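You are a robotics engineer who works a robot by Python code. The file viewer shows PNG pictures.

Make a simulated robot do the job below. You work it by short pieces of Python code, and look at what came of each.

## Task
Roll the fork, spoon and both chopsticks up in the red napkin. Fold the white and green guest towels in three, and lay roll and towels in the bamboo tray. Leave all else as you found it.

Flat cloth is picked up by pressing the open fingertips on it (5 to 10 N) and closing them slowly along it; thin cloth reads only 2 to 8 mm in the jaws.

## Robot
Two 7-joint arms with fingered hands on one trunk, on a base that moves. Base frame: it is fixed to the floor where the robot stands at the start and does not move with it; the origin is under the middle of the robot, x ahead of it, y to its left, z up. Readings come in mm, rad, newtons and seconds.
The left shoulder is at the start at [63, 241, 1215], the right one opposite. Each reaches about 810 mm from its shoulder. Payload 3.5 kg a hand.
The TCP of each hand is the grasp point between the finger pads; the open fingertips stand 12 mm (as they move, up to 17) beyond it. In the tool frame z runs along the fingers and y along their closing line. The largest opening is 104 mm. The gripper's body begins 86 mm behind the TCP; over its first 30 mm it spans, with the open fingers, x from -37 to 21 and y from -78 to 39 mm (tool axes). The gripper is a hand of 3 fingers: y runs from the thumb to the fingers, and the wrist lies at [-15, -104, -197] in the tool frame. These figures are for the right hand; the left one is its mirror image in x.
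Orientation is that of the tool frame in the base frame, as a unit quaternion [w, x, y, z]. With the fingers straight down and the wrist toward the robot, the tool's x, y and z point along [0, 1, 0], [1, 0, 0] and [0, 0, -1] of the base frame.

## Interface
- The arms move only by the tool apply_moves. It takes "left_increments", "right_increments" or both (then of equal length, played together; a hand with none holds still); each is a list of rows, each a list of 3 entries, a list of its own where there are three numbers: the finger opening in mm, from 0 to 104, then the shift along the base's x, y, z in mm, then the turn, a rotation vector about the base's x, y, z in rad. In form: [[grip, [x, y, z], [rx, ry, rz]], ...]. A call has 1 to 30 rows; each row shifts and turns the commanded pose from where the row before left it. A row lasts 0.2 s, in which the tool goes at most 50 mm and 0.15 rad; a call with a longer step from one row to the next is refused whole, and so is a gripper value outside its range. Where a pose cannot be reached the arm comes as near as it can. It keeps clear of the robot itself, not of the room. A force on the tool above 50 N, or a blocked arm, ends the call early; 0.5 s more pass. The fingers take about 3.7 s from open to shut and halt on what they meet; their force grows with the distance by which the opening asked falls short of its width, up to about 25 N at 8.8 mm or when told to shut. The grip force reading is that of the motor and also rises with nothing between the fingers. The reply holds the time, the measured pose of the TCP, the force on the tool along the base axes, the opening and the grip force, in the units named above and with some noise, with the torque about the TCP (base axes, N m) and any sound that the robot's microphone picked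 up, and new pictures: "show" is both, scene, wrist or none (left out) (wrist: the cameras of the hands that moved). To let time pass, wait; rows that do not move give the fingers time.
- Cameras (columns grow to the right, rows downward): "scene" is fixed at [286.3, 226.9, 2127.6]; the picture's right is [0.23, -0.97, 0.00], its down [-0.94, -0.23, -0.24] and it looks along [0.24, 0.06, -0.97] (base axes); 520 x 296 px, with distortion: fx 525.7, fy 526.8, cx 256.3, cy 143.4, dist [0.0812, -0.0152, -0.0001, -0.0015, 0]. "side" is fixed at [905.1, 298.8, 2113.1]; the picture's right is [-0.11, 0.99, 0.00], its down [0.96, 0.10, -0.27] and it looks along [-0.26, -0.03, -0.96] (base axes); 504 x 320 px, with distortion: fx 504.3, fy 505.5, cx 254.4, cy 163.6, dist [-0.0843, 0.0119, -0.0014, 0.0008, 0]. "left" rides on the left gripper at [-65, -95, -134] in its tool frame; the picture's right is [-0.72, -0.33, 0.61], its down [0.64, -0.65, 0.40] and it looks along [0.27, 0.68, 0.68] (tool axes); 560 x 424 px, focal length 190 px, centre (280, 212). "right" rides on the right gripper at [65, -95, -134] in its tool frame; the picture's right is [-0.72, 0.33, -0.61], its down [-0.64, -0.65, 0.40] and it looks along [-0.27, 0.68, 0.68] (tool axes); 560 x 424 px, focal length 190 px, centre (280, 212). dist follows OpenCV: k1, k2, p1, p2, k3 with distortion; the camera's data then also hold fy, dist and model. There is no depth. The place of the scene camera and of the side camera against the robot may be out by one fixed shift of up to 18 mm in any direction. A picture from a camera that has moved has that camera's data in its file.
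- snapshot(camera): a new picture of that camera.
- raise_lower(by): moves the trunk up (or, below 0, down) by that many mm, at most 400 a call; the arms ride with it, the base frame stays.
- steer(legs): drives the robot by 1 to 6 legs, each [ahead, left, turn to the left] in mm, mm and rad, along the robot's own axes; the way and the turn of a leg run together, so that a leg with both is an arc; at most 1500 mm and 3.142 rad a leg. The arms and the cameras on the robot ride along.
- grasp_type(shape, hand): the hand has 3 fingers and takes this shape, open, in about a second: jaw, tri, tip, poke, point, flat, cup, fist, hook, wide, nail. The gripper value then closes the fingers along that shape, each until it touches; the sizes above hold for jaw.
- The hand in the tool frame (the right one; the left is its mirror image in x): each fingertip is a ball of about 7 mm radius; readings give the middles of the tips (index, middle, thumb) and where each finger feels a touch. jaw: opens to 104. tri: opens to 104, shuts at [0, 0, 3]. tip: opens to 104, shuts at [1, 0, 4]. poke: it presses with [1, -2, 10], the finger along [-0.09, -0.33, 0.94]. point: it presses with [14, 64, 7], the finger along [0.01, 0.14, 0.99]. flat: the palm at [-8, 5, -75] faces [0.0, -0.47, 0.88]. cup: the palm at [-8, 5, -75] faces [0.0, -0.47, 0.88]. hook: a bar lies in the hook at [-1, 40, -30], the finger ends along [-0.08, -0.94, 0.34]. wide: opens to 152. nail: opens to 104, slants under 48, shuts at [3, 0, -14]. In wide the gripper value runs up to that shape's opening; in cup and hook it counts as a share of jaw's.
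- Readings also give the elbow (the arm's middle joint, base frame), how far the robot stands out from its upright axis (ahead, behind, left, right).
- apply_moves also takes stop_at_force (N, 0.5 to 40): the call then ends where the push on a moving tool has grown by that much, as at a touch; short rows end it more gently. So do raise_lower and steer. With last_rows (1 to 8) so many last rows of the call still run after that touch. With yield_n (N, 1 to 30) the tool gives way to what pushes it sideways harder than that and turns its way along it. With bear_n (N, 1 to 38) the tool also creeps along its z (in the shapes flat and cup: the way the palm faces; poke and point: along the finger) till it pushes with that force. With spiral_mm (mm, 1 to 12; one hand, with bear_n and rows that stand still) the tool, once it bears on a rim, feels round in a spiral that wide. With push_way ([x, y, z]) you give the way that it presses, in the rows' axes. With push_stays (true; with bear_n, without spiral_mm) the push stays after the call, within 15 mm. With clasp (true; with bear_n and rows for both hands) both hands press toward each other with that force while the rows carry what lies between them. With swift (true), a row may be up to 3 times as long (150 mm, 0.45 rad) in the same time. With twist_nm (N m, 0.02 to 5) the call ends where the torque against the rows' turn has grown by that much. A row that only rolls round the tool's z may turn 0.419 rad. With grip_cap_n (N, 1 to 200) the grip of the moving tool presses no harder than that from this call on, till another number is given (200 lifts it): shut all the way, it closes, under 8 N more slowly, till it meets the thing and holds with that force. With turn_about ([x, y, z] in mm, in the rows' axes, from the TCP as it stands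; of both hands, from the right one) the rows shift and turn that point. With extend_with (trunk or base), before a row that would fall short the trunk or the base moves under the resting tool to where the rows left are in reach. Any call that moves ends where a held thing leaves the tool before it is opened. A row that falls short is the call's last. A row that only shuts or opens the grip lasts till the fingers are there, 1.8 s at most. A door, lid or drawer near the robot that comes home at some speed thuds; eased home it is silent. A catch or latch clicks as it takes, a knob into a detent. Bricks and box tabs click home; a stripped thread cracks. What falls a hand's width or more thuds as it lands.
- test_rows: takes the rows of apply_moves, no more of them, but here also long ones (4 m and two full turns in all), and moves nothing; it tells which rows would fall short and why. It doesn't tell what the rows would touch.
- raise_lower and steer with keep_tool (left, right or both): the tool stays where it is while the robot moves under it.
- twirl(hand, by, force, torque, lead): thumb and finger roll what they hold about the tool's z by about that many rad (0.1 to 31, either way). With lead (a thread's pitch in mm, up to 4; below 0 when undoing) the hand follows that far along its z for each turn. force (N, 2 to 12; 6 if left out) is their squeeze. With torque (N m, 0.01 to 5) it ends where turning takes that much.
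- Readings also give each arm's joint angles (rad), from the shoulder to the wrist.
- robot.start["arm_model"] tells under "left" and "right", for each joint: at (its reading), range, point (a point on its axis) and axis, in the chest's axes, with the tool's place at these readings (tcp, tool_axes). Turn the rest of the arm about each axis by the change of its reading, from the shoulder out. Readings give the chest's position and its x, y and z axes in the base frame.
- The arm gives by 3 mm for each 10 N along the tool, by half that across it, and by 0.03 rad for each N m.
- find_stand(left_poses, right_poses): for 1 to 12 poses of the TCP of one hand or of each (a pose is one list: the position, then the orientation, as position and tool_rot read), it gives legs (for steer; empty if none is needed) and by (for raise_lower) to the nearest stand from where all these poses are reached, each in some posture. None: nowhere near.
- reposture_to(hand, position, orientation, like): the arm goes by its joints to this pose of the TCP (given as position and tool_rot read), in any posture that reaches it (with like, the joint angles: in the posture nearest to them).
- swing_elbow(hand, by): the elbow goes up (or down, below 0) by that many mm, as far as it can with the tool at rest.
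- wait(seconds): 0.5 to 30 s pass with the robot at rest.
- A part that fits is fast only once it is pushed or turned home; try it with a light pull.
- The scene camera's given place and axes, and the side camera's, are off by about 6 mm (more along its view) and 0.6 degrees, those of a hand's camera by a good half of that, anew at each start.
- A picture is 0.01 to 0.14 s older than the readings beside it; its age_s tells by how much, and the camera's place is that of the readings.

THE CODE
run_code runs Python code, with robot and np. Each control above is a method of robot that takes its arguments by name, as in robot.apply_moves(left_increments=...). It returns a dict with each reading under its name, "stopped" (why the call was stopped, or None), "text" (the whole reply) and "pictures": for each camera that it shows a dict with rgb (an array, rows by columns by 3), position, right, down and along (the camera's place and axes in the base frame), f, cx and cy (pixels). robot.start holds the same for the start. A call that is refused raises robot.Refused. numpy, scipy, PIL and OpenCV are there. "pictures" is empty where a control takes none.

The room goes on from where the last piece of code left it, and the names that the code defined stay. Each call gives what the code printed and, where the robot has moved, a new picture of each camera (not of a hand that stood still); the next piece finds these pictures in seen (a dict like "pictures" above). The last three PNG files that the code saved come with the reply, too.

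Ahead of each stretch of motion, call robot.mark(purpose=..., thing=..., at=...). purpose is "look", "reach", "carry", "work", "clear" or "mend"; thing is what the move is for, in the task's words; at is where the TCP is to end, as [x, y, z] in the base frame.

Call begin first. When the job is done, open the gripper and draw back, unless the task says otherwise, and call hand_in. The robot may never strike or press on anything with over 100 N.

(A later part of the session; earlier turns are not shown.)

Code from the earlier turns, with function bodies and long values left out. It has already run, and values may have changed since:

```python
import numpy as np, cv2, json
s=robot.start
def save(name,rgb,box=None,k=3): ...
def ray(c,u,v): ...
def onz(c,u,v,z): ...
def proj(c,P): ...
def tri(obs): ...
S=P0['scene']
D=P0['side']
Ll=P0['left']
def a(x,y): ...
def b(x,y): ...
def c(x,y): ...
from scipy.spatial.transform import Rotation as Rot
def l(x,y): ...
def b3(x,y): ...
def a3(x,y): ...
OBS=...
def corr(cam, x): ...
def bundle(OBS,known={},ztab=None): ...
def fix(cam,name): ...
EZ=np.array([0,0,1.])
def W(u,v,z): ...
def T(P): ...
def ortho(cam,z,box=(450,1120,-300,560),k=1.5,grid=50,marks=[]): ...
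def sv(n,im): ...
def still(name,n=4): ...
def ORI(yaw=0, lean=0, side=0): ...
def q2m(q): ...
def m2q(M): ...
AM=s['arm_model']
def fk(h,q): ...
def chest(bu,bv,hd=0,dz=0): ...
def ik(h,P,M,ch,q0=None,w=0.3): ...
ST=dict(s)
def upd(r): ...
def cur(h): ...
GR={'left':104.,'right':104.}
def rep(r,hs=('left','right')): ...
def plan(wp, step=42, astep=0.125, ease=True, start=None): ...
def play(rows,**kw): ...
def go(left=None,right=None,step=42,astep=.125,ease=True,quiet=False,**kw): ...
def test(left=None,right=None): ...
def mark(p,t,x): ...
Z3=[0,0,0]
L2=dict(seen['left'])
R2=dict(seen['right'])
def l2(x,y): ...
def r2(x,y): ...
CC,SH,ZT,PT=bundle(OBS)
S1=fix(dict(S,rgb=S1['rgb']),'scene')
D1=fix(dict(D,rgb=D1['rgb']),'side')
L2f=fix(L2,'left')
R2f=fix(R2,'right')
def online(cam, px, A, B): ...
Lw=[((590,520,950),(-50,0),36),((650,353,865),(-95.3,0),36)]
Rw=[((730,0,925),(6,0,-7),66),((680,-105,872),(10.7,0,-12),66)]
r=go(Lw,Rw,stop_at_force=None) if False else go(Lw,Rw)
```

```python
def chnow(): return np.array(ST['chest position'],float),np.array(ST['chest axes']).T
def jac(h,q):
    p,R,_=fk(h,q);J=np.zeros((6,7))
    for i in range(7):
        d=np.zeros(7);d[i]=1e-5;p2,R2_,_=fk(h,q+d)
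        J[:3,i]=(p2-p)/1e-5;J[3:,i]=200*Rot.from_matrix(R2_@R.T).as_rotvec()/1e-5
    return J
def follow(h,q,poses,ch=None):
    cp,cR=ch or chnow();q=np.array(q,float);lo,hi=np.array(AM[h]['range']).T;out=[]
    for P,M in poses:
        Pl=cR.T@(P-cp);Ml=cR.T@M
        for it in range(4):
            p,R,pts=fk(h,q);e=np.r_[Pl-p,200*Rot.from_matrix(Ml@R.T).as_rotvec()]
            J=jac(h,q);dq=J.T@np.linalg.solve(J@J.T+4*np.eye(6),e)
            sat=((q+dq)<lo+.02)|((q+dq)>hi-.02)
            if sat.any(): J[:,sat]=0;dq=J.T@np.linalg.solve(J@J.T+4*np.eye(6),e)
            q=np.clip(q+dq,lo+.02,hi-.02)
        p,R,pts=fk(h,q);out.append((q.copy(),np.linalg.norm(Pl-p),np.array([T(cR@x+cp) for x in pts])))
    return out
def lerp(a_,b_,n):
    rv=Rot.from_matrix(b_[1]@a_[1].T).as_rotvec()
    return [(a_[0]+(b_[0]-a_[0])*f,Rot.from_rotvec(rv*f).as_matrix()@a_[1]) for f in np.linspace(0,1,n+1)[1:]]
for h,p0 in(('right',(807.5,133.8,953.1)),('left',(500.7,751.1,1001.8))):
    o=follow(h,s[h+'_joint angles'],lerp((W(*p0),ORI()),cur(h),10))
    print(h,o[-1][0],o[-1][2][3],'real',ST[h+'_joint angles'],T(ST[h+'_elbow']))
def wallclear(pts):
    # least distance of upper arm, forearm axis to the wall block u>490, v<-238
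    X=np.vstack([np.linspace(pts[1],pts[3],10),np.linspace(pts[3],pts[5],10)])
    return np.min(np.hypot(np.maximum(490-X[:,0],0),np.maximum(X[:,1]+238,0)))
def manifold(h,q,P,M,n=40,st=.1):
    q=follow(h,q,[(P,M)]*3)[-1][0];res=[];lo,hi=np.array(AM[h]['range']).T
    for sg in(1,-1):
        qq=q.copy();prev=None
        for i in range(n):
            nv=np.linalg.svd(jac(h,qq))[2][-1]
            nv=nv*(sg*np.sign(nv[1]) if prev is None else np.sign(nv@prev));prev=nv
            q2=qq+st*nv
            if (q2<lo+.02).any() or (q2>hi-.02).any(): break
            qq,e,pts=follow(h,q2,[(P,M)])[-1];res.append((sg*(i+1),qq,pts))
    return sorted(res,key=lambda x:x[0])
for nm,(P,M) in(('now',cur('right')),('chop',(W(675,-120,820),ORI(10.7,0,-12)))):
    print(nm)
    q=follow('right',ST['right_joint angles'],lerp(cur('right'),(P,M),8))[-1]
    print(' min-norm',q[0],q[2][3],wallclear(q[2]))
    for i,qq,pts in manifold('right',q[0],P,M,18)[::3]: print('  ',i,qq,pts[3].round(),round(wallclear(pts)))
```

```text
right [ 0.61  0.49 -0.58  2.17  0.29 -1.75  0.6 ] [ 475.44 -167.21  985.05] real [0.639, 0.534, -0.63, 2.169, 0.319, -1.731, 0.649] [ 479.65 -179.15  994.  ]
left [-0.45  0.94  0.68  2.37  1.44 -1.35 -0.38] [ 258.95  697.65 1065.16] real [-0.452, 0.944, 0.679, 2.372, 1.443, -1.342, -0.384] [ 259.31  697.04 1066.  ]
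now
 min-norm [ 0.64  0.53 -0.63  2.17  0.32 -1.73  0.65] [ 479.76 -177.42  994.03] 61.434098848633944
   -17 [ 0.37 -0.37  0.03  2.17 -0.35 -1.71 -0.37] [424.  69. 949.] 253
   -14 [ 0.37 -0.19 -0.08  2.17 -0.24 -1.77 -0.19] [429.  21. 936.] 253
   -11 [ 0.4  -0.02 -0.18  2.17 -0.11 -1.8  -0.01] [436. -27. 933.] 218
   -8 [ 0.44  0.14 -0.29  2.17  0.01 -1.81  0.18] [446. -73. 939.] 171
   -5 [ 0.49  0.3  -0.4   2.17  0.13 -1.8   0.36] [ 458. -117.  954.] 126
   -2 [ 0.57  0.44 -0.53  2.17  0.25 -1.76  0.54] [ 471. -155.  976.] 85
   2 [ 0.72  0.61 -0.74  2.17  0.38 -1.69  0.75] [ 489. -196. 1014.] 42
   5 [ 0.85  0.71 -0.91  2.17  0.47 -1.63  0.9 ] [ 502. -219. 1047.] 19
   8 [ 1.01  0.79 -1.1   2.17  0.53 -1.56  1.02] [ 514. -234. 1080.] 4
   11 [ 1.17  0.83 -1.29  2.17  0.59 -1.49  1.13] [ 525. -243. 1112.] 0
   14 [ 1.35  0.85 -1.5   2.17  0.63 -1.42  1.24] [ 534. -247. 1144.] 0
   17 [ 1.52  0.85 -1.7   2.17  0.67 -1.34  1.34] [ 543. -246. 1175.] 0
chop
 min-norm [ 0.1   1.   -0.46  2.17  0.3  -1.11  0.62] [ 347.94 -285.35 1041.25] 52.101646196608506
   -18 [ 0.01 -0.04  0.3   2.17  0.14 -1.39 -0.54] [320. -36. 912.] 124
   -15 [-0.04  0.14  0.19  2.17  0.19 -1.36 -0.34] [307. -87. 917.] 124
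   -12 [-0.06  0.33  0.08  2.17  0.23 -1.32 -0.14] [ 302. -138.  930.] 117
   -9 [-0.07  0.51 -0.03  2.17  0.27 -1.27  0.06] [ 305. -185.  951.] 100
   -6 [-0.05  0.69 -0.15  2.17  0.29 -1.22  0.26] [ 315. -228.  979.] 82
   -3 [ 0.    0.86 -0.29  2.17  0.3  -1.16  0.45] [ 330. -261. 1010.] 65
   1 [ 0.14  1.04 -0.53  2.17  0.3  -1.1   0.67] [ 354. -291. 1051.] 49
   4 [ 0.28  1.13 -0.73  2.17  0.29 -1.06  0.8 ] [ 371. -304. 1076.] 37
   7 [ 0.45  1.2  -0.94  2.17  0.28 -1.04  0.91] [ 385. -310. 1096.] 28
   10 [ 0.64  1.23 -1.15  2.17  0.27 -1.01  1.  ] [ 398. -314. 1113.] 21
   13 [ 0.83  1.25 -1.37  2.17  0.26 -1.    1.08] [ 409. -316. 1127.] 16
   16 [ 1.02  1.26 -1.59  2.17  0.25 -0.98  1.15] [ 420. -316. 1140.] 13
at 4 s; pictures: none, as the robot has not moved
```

```python
def predict(rows,q0=None,start=None,show=True,ch=None):
    res={}
    for k_,rr in rows.items():
        h=k_.split('_')[0];P,M=cur(h) if start is None else start[h];poses=[]
        for g,d,rv in rr:
            P=P+np.array(d);M=Rot.from_rotvec(rv).as_matrix()@M;poses.append((P,M))
        o=follow(h,(q0 or {}).get(h,ST[h+'_joint angles']),poses,ch)
        lo,hi=np.array(AM[h]['range']).T
        Q=np.array([x[0] for x in o]);mg=np.minimum(Q-lo,hi-Q)
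        res[h]=dict(wall=min(wallclear(x[2]) for x in o),err=max(x[1] for x in o),q=o[-1][0],elb=o[-1][2][3],elbz=min(x[2][3][2] for x in o),wrz=min(x[2][5][2] for x in o),lim=(int(np.argmin(mg.min(0))),float(mg.min())),o=o)
        if show: print('  pred',h,'wall %.0f err %.1f minelbz %.0f minwrz %.0f'%tuple(res[h][k] for k in('wall','err','elbz','wrz')),'lim j%d %.2f'%res[h]['lim'],'elb',res[h]['elb'].round(),'q',res[h]['q'])
    return res
_go=go
def go(left=None,right=None,step=42,astep=.125,ease=True,quiet=False,minwall=85,**kw):
    wp={h:w for h,w in(('left',left),('right',right)) if w}
    rows=plan(wp,step,astep,ease);pr=predict(rows,show=not quiet)
    if 'right' in pr and pr['right']['wall']<minwall: raise Exception('right arm too near the wall')
    r=play(rows,**kw)
    if not quiet: rep(r,list(wp))
    return r
def dry(left=None,right=None,q0=None,start=None,ch=None):
    wp={h:w for h,w in(('left',left),('right',right)) if w}
    return predict(plan(wp,start=start),q0,start,True,ch)
mf=dict((i,qq) for i,qq,_ in manifold('right',ST['right_joint angles'],*cur('right'),12))
for i in(-6,-8,-10):
    print(i)
    seq=[((680,-105,872),(10.7,0,-12),66),((675,-120,820),None,66),((670,-100,870),None,66),((630,165,820),(0,0,-12),66),((545,70,812),(0,0,0),66),((620,80,880),(0,30,0),66),((690,80,820),(0,55,0),66),((640,105,820),(0,-30,18),66),((640,105,830),(0,65,18),66)]
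    for n in(2,4,5,7,8,9): dry(right=seq[:n],q0={'right':mf[i]})
dry(left=[((650,353,865),(-95.3,0),36),((650,353,810),None,36)]);
```

```text
-6
  pred right wall 98 err 0.0 minelbz 946 minwrz 1016 lim j3 0.20 elb [ 306. -190.  954.] q [-0.07  0.53 -0.04  2.17  0.27 -1.26  0.08]
  pred right wall 98 err 0.0 minelbz 913 minwrz 1016 lim j3 0.14 elb [346.   2. 915.] q [ 0.12 -0.06 -0.83  2.   -0.63 -1.66  0.57]
  pred right wall 98 err 0.0 minelbz 913 minwrz 1009 lim j3 0.07 elb [ 237. -124.  938.] q [-0.27  0.34 -0.64  2.44 -0.39 -1.43  0.68]
  pred right wall 98 err 300.8 minelbz 913 minwrz 1009 lim j1 0.02 elb [ 611.   59. 1249.] q [ 1.89 -0.38  2.55  1.36 -2.38 -1.33 -0.42]
  pred right wall 98 err 92.4 minelbz 913 minwrz 926 lim j1 0.02 elb [180.  15. 955.] q [-0.49 -0.16 -0.15  2.16  0.33 -0.43 -0.3 ]
  pred right wall 98 err 712.8 minelbz 913 minwrz 932 lim j0 0.02 elb [  59.   89. 1151.] q [-1.13 -0.38 -2.55  1.86  2.52 -1.99 -0.12]
-8
  pred right wall 111 err 0.0 minelbz 933 minwrz 1016 lim j5 0.20 elb [ 302. -155.  937.] q [-0.07  0.39  0.04  2.17  0.25 -1.3  -0.07]
  pred right wall 111 err 0.0 minelbz 912 minwrz 1016 lim j3 0.14 elb [323.  24. 919.] q [ 0.04 -0.14 -0.75  2.   -0.71 -1.59  0.47]
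  pred right wall 111 err 0.0 minelbz 912 minwrz 1009 lim j3 0.07 elb [213. -93. 939.] q [-0.35  0.23 -0.56  2.44 -0.41 -1.37  0.54]
  pred right wall 111 err 304.4 minelbz 912 minwrz 1009 lim j1 0.02 elb [ 611.   59. 1250.] q [ 1.89 -0.38  2.55  1.36 -2.39 -1.33 -0.41]
  pred right wall 111 err 92.0 minelbz 912 minwrz 926 lim j1 0.02 elb [180.  15. 955.] q [-0.49 -0.16 -0.15  2.16  0.33 -0.43 -0.3 ]
  pred right wall 111 err 712.8 minelbz 912 minwrz 932 lim j0 0.02 elb [  59.   89. 1151.] q [-1.13 -0.38 -2.55  1.86  2.52 -1.99 -0.12]
-10
  pred right wall 123 err 0.0 minelbz 923 minwrz 1016 lim j5 0.20 elb [ 303. -120.  924.] q [-0.06  0.26  0.12  2.17  0.22 -1.34 -0.21]
  pred right wall 123 err 0.0 minelbz 912 minwrz 1016 lim j3 0.14 elb [302.  50. 926.] q [-0.04 -0.24 -0.68  2.   -0.78 -1.5   0.37]
  pred right wall 123 err 0.0 minelbz 912 minwrz 1009 lim j3 0.07 elb [193. -58. 944.] q [-0.42  0.11 -0.48  2.44 -0.41 -1.31  0.4 ]
  pred right wall 123 err 38.0 minelbz 912 minwrz 1006 lim j1 0.02 elb [ 525.   66. 1011.] q [ 0.79 -0.38  0.3   1.04 -0.5  -1.96 -0.06]
  pred right wall 123 err 92.0 minelbz 912 minwrz 926 lim j1 0.02 elb [180.  15. 955.] q [-0.49 -0.16 -0.15  2.16  0.33 -0.43 -0.3 ]
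  pred right wall 123 err 712.8 minelbz 912 minwrz 932 lim j0 0.02 elb [  59.   89. 1151.] q [-1.13 -0.38 -2.55  1.86  2.52 -1.99 -0.12]
  pred left wall 694 err 0.0 minelbz 1004 minwrz 1007 lim j3 0.13 elb [ 450.  623. 1004.] q [ 0.56  0.7  -0.74  1.8   1.34 -1.28 -1.01]
at 4 s; pictures: none, as the robot has not moved
```

```python
from scipy.optimize import lsq_linear
def follow(h,q,poses,ch=None):
    cp,cR=ch or chnow();q=np.array(q,float);lo,hi=np.array(AM[h]['range']).T;out=[]
    for P,M in poses:
        Pl=cR.T@(P-cp);Ml=cR.T@M
        for it in range(6):
            p,R,pts=fk(h,q);e=np.r_[Pl-p,200*Rot.from_matrix(Ml@R.T).as_rotvec()]
            if np.linalg.norm(e)<.3: break
            J=jac(h,q)
            lb=np.maximum(lo+.02-q,-.15);ub=np.minimum(hi-.02-q,.15)
            dq=lsq_linear(np.vstack([J,6*np.eye(7)]),np.r_[e,np.zeros(7)],bounds=(np.minimum(lb,-1e-6),np.maximum(ub,1e-6)),method='bvls').x
            q=q+dq
        p,R,pts=fk(h,q);e=np.r_[Pl-p,200*Rot.from_matrix(Ml@R.T).as_rotvec()]
        out.append((q.copy(),np.linalg.norm(e),np.array([T(cR@x+cp) for x in pts])))
    return out
mark('mend','right elbow clear of the wall',T(cur('right')[0]))
r=upd(robot.swing_elbow(hand='right',by=-50));rep(r,['right']);print(r['right_joint angles'])
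GR.update(left=36,right=66)
dry(left=[((650,353,865),(-95.3,0),36)],right=[((680,-105,872),(10.7,0,-12),66)])
dry(right=[((680,-105,872),(10.7,0,-12),66),((675,-120,820),None,66)]);
```

```text
t 5.5 stopped None
  right [738.7  19.3 930.5] ypr [ 5.5 -0.3 -5.9] F [ 0.1 -0.2  0.6] gap 67.6 gf 0.1 elb [453. -99. 946.] tips [[6.5, 39.5, 4.0], [-10.4, 40.7, 4.9], [0.4, -40.7, 2.8]]
  | the right forearm leant on something, up to 11 N
  | stops so far: 1
[0.468, 0.23, -0.353, 2.166, 0.082, -1.805, 0.284]
  pred left wall 694 err 0.1 minelbz 1002 minwrz 1062 lim j3 0.15 elb [ 454.  617. 1002.] q [ 0.56  0.67 -0.59  1.92  1.34 -1.46 -0.91]
  pred right wall 101 err 0.3 minelbz 941 minwrz 1068 lim j5 0.22 elb [ 335. -192.  953.] q [ 0.04  0.53 -0.05  2.29  0.3  -1.48  0.11]
  pred right wall 100 err 0.0 minelbz 943 minwrz 1016 lim j3 0.20 elb [ 305. -186.  951.] q [-0.07  0.51 -0.03  2.17  0.26 -1.27  0.06]
at 6 s; pictures: scene, side
```

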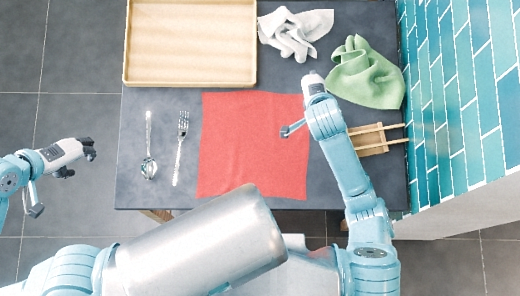

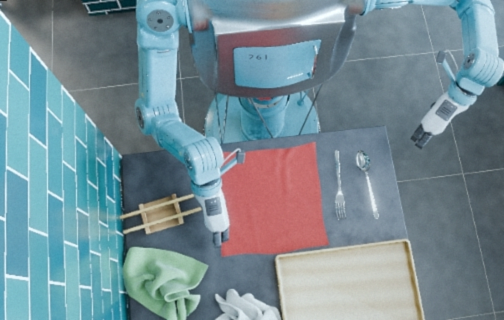

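```python
mark('reach','chopsticks and fork',(677,-110,868))
r=go(left=[((650,353,862),(-95.3,0),36)],right=[((677,-110,868),(10.7,0,-14),66)],step=36,astep=.11)
print(r['left_joint angles'],r['right_joint angles'])
```

```text
pred left wall 693 err 0.3 minelbz 1013 minwrz 1059 lim j3 0.15 elb [ 458.  627. 1013.] q [ 0.6   0.72 -0.67  1.92  1.38 -1.4  -0.9 ]
  pred right wall 101 err 0.2 minelbz 941 minwrz 1063 lim j5 0.22 elb [ 330. -195.  955.] q [ 0.02  0.55 -0.07  2.3   0.26 -1.46  0.12]
t 8.0 stopped None
  left [650.6 352.7 862.3] ypr [-95.3   0.3   0.3] F [0.2 0.6 0.5] gap 35.3 gf 0.1 elb [ 454.  618. 1004.] tips [[-6.3, 24.9, 4.0], [11.0, 24.5, 3.3], [-0.7, -25.9, 3.0]]
  right [ 677.1 -110.3  867.8] ypr [ 10.5  -0.1 -14.2] F [0.1 0.3 0.6] gap 67.6 gf 0.1 elb [ 330. -196.  955.] tips [[6.5, 39.5, 4.0], [-10.4, 40.7, 4.9], [0.4, -40.7, 2.8]]
  | left joints allow a turn about the tool's z of: [2.793, -2.443]
  | right joints allow a turn about the tool's z of: [1.571, -4.014]
  | stops so far: 1
[0.567, 0.681, -0.611, 1.92, 1.34, -1.445, -0.908] [0.019, 0.552, -0.073, 2.297, 0.255, -1.461, 0.122]
at 8 s; pictures: scene, right, left, side
```

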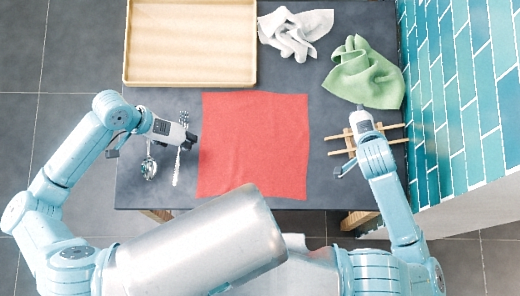

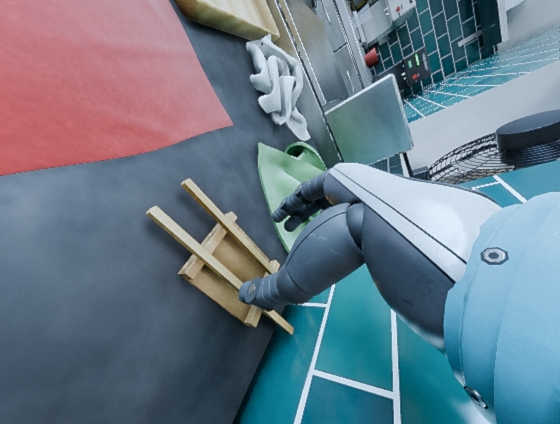

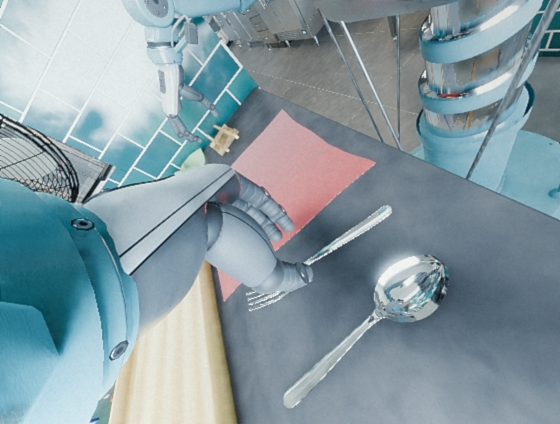

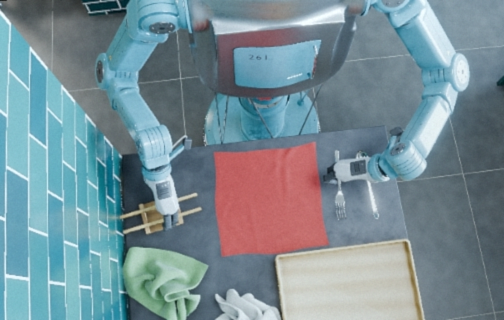

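```python
L3=dict(seen['left']);L3['name']='left';R3=dict(seen['right']);R3['name']='right'
save('a.png',L3['rgb'],(200,90,480,424),4)
save('b.png',R3['rgb'],(120,100,340,350),5)
```

```text
at 8 s; pictures: a.png, b.png
```

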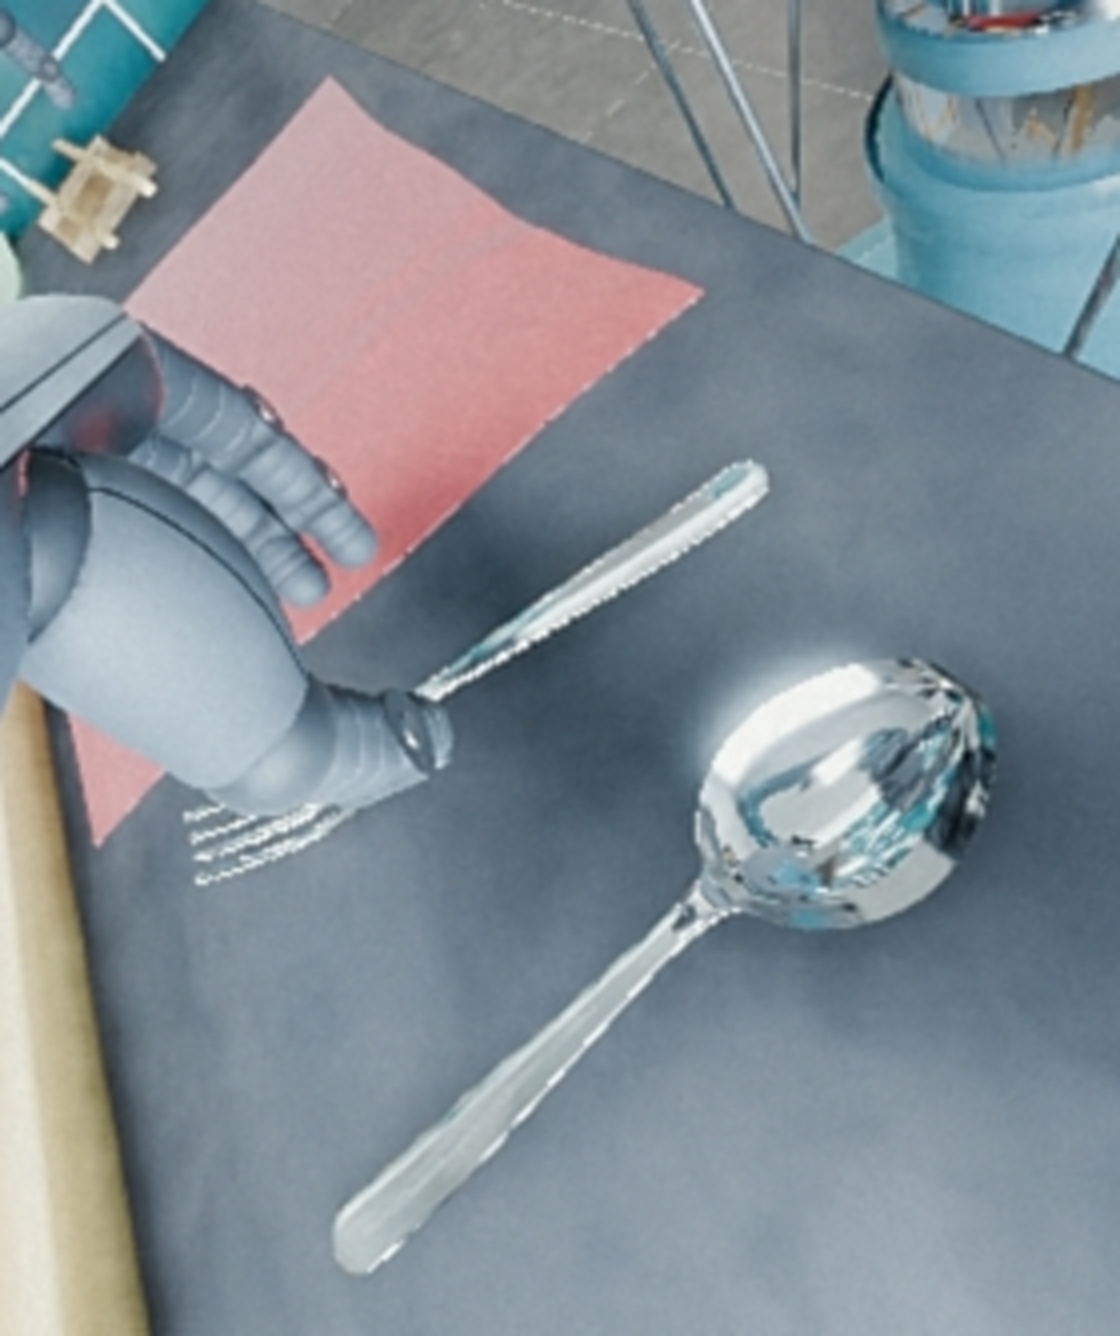

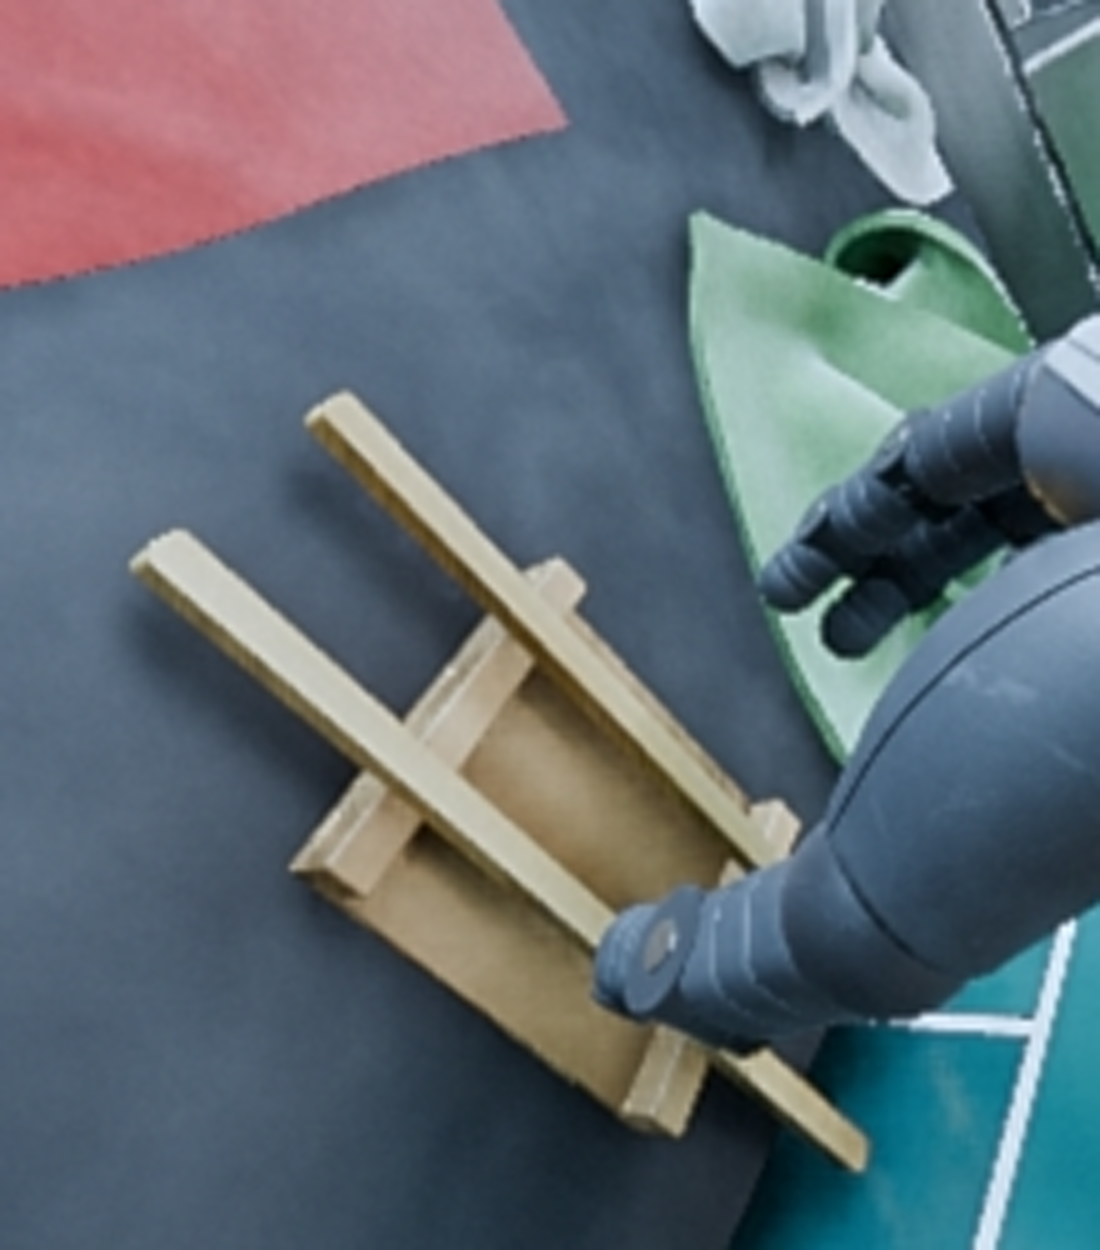

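```python
def l3(x,y):return (L3,200+(x+.5)/4-.5,90+(y+.5)/4-.5)
def r3(x,y):return (R3,120+(x+.5)/5-.5,100+(y+.5)/5-.5)
OBS['napNR']+=[l3(330,75)];OBS['napNL']+=[l3(705,292)];OBS['napFL']+=[l3(96,848)];OBS['napFR']+=[r3(569,126)]
OBS['forkend']+=[l3(762,470)];OBS['spoonend']+=[l3(345,1268)]
OBS['ch1L']+=[r3(330,400)];OBS['ch2L']+=[r3(160,540)];OBS['ch2R']+=[r3(862,1155)];OBS['gcorner']+=[r3(696,211)]
OBS['spneck']=[l3(705,902),l2(872,476),a(195,622),b(1067,255)]
OBS['sptip']=[l3(965,682),l2(1152,492),a(197,721),b(1043,160)]
OBS['restNL']=[r3(289,868),c(531,548)]
OBS['barNL']=[r3(335,870),c(548,538)]
CC,SH,ZT,PT=bundle(OBS)
for k in PT: print(k,T(PT[k]))
L3f=fix(L3,'left');R3f=fix(R3,'right')
sv('a.png',np.hstack([ortho(L3f,808,(530,780,310,470),4,25),ortho(L3f,816,(530,780,310,470),4,25)]))
sv('b.png',ortho(R3f,PT['ch2L'][2],(610,740,-250,0),4,25))
# check: fingertip balls in the hand pictures
for h,cam in(('left',L3f),('right',R3f)):
    P,M=cur(h);print(h,proj(cam,np.array(ST[h+'_fingertips'])@M.T+P))
print(l3(350,540)[1:],l3(305,580)[1:],r3(790,582)[1:],r3(856,625)[1:])
```

```text
cost 38.39667246431366 zt 799.217338995131 shift [-3.82 -2.41  2.3 ]
scene [ 2.75 -0.51  4.97] [0.42, -0.04, -0.07]
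side [ 1.84 -2.74 -3.95] [0.54, 0.13, -0.3]
right [3.62 0.64 2.31] [-0.01, 0.36, -0.25]
left [-4.76  1.12 -0.91] [-0.2, -0.03, -0.2]
napNR [524.11  25.5  801.49]
napFR [808.03  17.65 801.36]
napNL [526.96 305.97 800.98]
napFL [811.02 299.09 801.31]
tabNL [503.47 509.24 798.95]
ch1L [680.56 -22.17 817.41]
ch2L [641.03 -29.83 816.91]
ch1R [ 718.91 -228.46  820.75]
ch2R [ 678.49 -235.93  821.24]
gcorner [827.51 -18.36 811.45]
gcorner2 [ 759.22 -217.44  816.46]
wc [901.12  -5.88 819.02]
forkend [558.82 359.82 804.05]
spoonend [760.13 438.34 800.24]
floor1 [ 495.07 -126.55   -0.19]
trayNR [826.43 158.74 831.08]
trayNL [827.1  500.99 828.4 ]
spneck [635.89 426.   814.39]
sptip [570.58 422.03 823.19]
restNL [628.99 -87.21 804.32]
barNL [630.9  -90.23 814.33]
left [[287.61 224.78]
 [275.09 235.19]
 [303.41 271.2 ]]
right [[277.12 216.56]
 [288.26 226.12]
 [248.47 291.43]]
(287.125, 224.625) (275.875, 234.625) (277.6, 216.0) (290.8, 224.6)
at 8 s; pictures: a.png, b.png
```

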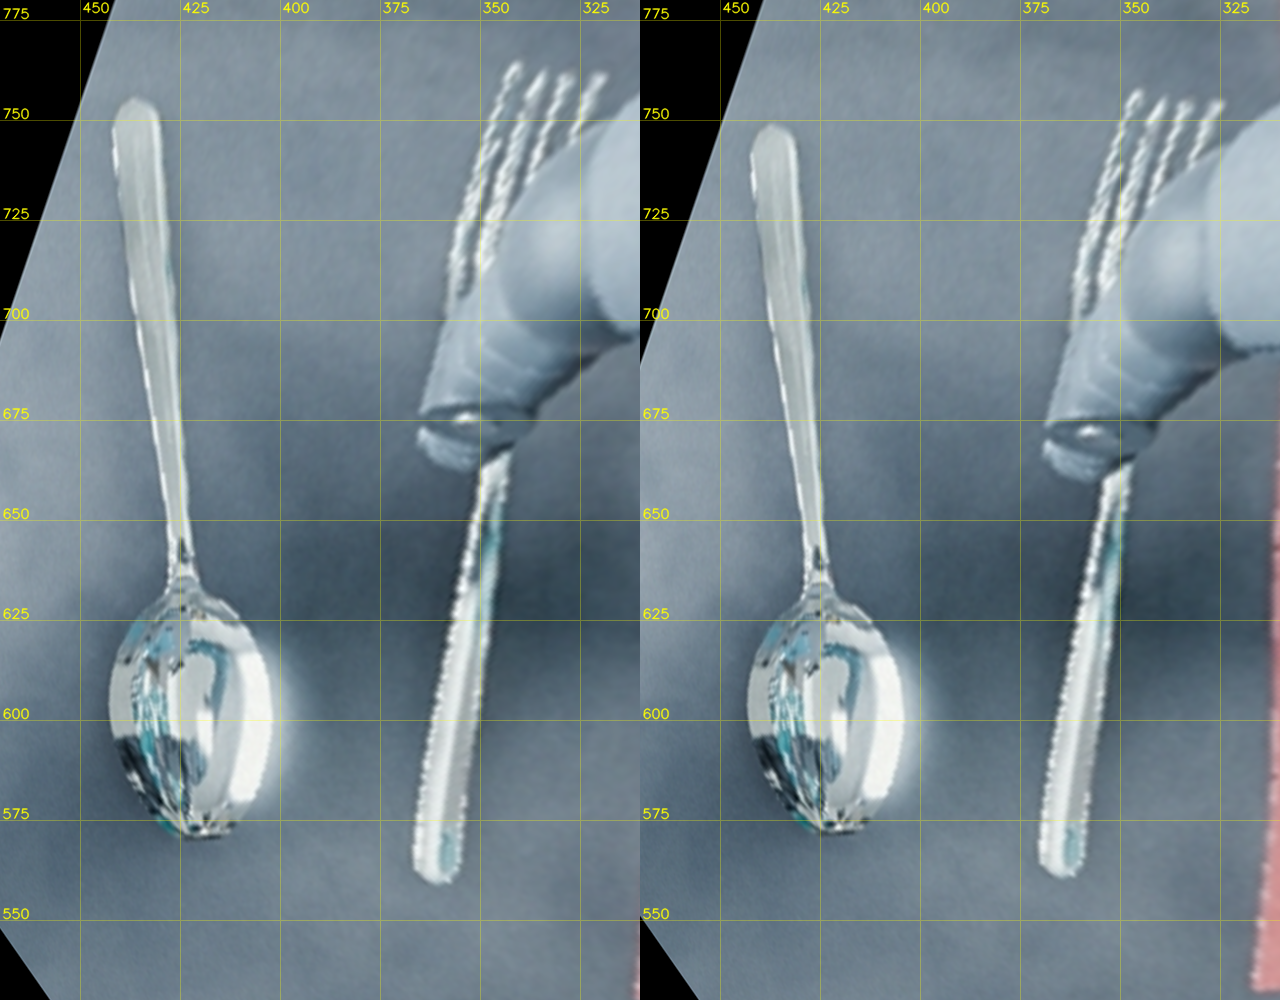

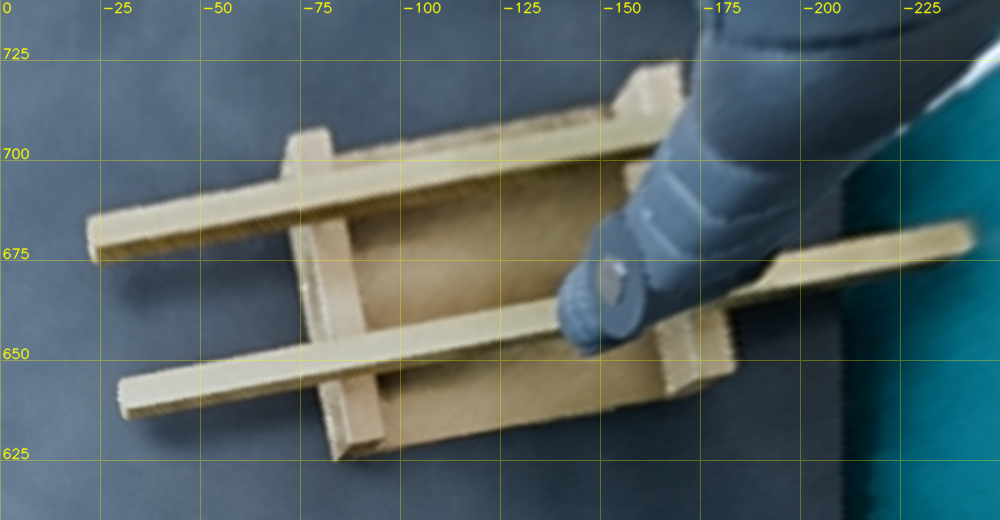

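```python
mark('reach','fork and chopsticks',(650,350,811))
r=go(left=[((650,350,820),(-95.8,0),36)],right=[((678.3,-124,829),(10.5,0,-14),66)],step=25,quiet=True)
r=go(left=[((650,350,807),None,36)],right=[((678.3,-124,817),None,66)],step=2.2,ease=False,stop_at_force=3.5)
```

```text
pred left wall 691 err 0.0 minelbz 990 minwrz 1004 lim j5 0.63 elb [444. 608. 990.] q [ 0.51  0.64 -0.65  1.79  1.3  -1.36 -1.04]
  pred right wall 96 err 0.0 minelbz 954 minwrz 1012 lim j3 0.33 elb [ 308. -193.  954.] q [-0.06  0.54 -0.07  2.16  0.22 -1.26  0.1 ]
t 10.7 stopped stopped in row 5 (left hand): the force on the tool changed by as much as was asked; the commanded pose now lies on the row's line, as far along as the tool got
  left [650.3 350.2 812.5] ypr [-95.8  -0.2  -0.2] F [-0.4  0.7  0.7] gap 35.5 gf 0.1 elb [445. 609. 991.] tips [[-6.3, 24.9, 4.0], [11.0, 24.5, 3.3], [-0.7, -25.9, 3.0]]
  right [ 678.3 -124.6  822.3] ypr [ 10.5  -0.  -14.1] F [-0.1  0.2  0.6] gap 67.6 gf 0.0 elb [ 310. -194.  955.] tips [[6.5, 39.5, 4.0], [-10.4, 40.7, 4.9], [0.4, -40.7, 2.8]]
  | left_touch: [-, -, [-2.1, -29.4, 12.1]]
  | left joints allow a turn about the tool's z of: [2.793, -2.269]
  | right joints allow a turn about the tool's z of: [1.222, -4.014]
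  | stops so far: 1
  | stopped in row 5 (left hand): the force on the tool changed by as much as was asked; the commanded pose now lies on the row's line, as far along as the tool got
at 11 s; pictures: scene, right, left, side
```

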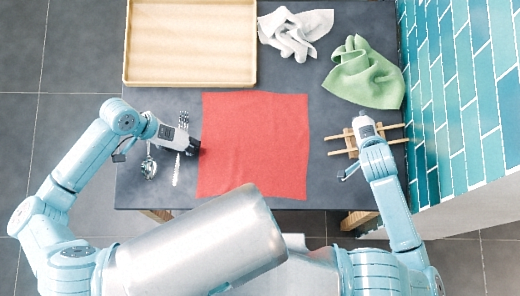

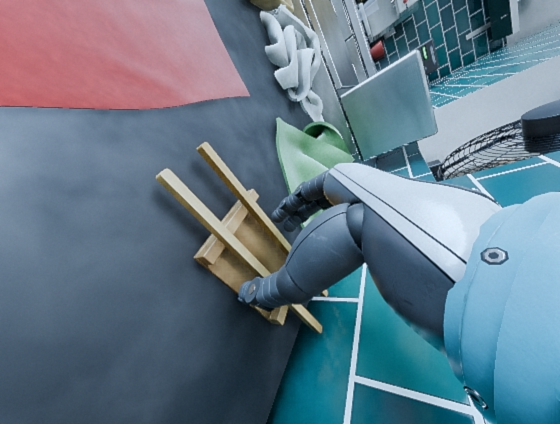

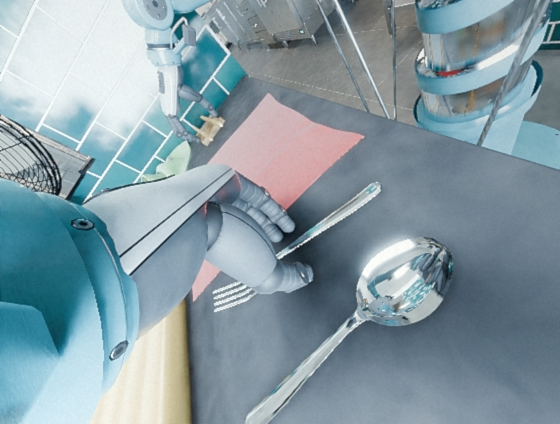

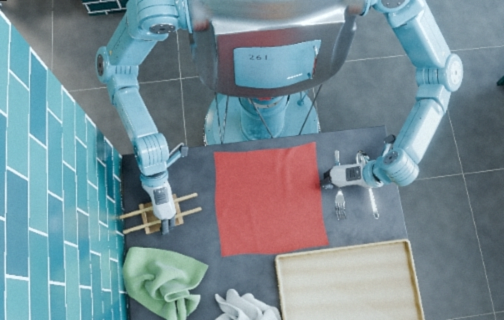

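```python
def rows_(h,lst): return [[float(g),W(*d).round(2).tolist(),Z3] for g,d in lst]
def raw(left=None,right=None,quiet=False,**kw):
    rows={h+'_increments':rows_(h,w) for h,w in(('left',left),('right',right)) if w}
    r=play(rows,**kw)
    if not quiet: rep(r,[k.split('_')[0] for k in rows])
    return r
mark('reach','fork and chopsticks',(650,350,812.5))
r=raw(left=[(30,(0,0,.2)),(0,Z3),(0,Z3)],right=[(60,(0,0,-1.4)),(0,Z3),(0,Z3)],grip_cap_n=12)
```

```text
t 16.4 stopped None
  left [649.4 350.1 813.2] ypr [-95.7  -0.2  -0.2] F [0.7 0.4 1.2] gap 0.0 gf 12.0 elb [444. 610. 992.] tips [[-7.0, 7.1, 5.0], [10.8, 8.2, 3.9], [0.3, -8.6, 3.8]]
  right [ 678.3 -124.1  821.4] ypr [ 10.5  -0.  -14.1] F [-0.4  0.1  1.2] gap 4.8 gf 11.9 elb [ 310. -194.  955.] tips [[5.0, 6.4, 5.2], [-11.2, 8.8, 4.6], [-0.3, -16.1, 3.4]]
  | left_mean force: [0.63, 0.72, 1.14]
  | left_touch: [[-6.9, 3.3, 4.8], [11.1, 3.4, 3.6], [-0.7, -4.3, 4.0]]
  | right_mean force: [-0.49, -0.03, 1.45]
  | right_touch: [[5.0, 3.4, 5.0], [-11.2, 3.3, 4.0], [-0.1, -10.8, 3.6]]
  | left joints allow a turn about the tool's z of: [2.793, -2.269]
  | right joints allow a turn about the tool's z of: [1.222, -4.014]
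  | stops so far: 1
at 16 s; pictures: scene, right, left, side
```

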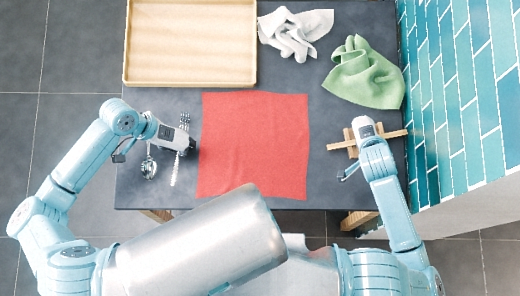

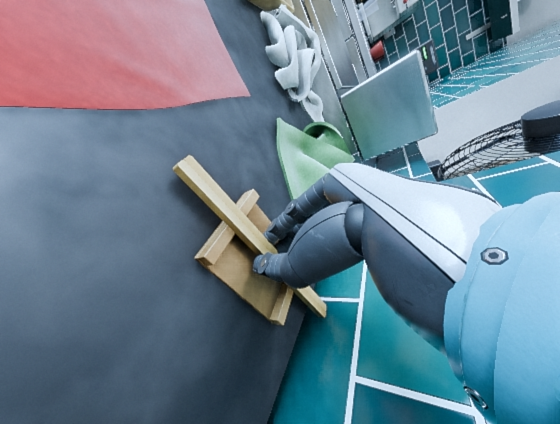

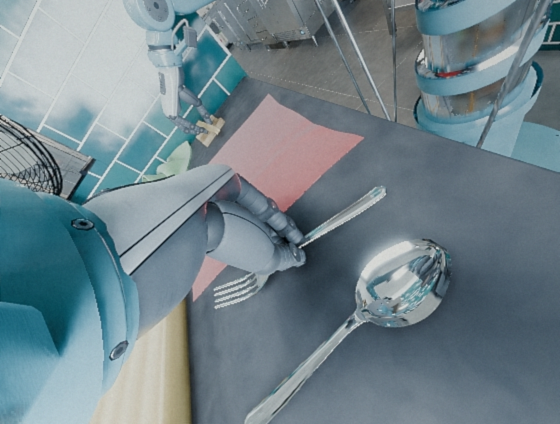

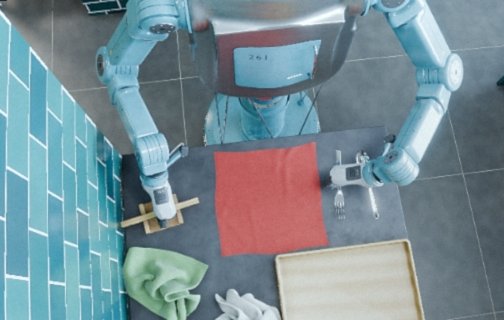

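```python
mark('carry','both chopsticks',(633,168,818))
r=go(left=[((649.5,350.5,835),None,0),((650,358,858),(-88,0),0),((655,385,872),(-45,0),0),((655,388,872),(-35,0),0)],
     right=[((677,-119,843),None,0),((668,-70,866),(8,0,-14),0),((637,150,850),(0,0,-14),0),((633.5,168,818),(-.5,0,-14),0)],step=32,astep=.1)
```

```text
pred left wall 691 err 0.1 minelbz 985 minwrz 1029 lim j3 0.21 elb [375. 633. 985.] q [ 0.21  0.72 -0.38  2.3   0.66 -1.31  0.16]
  pred right wall 98 err 0.1 minelbz 914 minwrz 1013 lim j3 0.16 elb [357.   4. 916.] q [ 0.16 -0.07 -0.86  1.95 -0.65 -1.69  0.59]
t 19.4 stopped None
  left [655.4 389.1 871.2] ypr [-35.2   0.1  -0.1] F [ 0.6 -0.5 -0.4] gap 0.0 gf 12.7 elb [375. 634. 985.] tips [[-6.0, 7.6, 4.4], [10.8, 8.2, 3.9], [0.1, -10.1, 4.3]]
  right [633.2 167.9 817.1] ypr [ -0.   -0.  -13.9] F [-0.5  0.2  0.6] gap 5.1 gf 11.9 elb [379. -16. 917.] tips [[5.0, 6.4, 5.2], [-11.2, 8.8, 4.6], [-1.8, -16.2, 3.2]]
  | left_touch: [[-6.1, 2.9, 4.8], [10.9, 2.7, 3.8], [-0.8, -5.4, 3.7]]
  | right_touch: [[5.1, 4.0, 4.6], [-10.4, 4.4, 3.9], [-0.1, -10.0, 3.3]]
  | left joints allow a turn about the tool's z of: [3.84, -1.571]
  | right joints allow a turn about the tool's z of: [0.175, -4.363]
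  | stops so far: 1
at 19 s; pictures: scene, right, left, side
```

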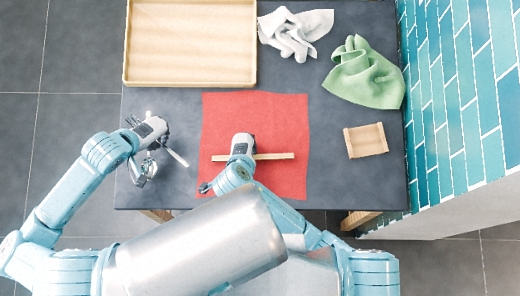

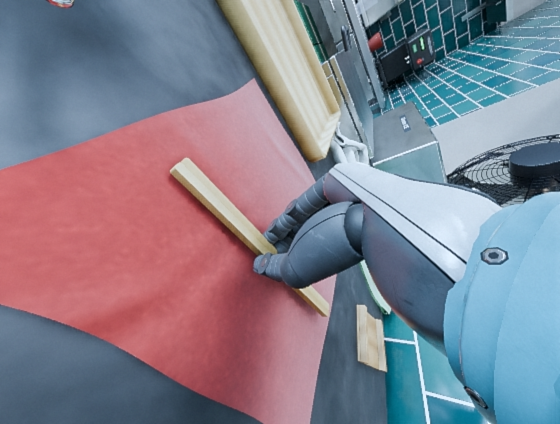

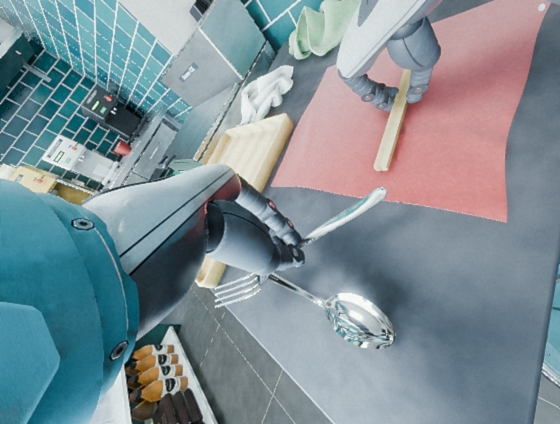

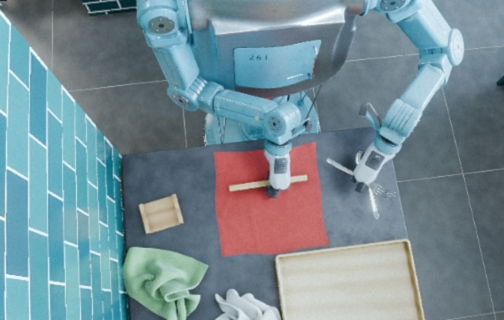

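```python
mark('clear','both chopsticks',(555,-25,868))
r=raw(right=[(20,Z3)],quiet=True)
r=go(right=[((633,167,845),None,24),((600,90,868),(0,0,-8),40)],step=34,quiet=True)
mark('carry','fork',(659,160,822))
r=go(left=[((658,300,866),(-15,0),0),((659,175,850),(0,0),0),((659,160,823),(0,0),0)],
     right=[((565,0,870),(0,0,-2),45),((555,-25,868),(0,0,0),45),((555,-25,868),(0,0,0),45)],step=34)
```

```text
pred left wall 413 err 0.1 minelbz 931 minwrz 1020 lim j3 0.20 elb [430. 410. 931.] q [ 0.42 -0.02 -1.02  1.83 -0.31 -1.66  0.96]
  pred right wall 185 err 44.1 minelbz 918 minwrz 1044 lim j3 0.02 elb [244. -72. 925.] q [-0.26  0.11 -0.01  2.49  0.08 -1.55  0.09]
t 23.2 stopped None
  left [656.8 345.  869.8] ypr [-24.9  -0.1  -0.1] F [ 0.7 -0.2  0. ] gap 0.0 gf 12.5 elb [388. 583. 954.] tips [[-5.7, 5.3, 4.9], [10.4, 8.5, 4.5], [-0.7, -10.2, 3.5]]
  right [586.5  52.8 869. ] ypr [ 0.3 -0.  -6. ] F [-0.3  0.6  0.4] gap 43.3 gf 0.2 elb [ 320. -118.  922.] tips [[5.6, 29.4, 4.0], [-11.0, 30.2, 4.1], [0.3, -29.8, 3.6]]
  | left_touch: [[-6.0, 1.4, 5.3], [11.0, 2.6, 4.0], [-0.1, -5.5, 3.6]]
  | right hand out of reach, approached as far as the arm can: row 2 (row 2: joint 4 at its end (1 is at the shoulder); short by 20.0 mm and 0.017 rad)
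  | left joints allow a turn about the tool's z of: [4.014, -1.222]
  | right joints allow a turn about the tool's z of: [0.524, 0.0]
  | stops so far: 1
at 23 s; pictures: scene, right, left, side
```

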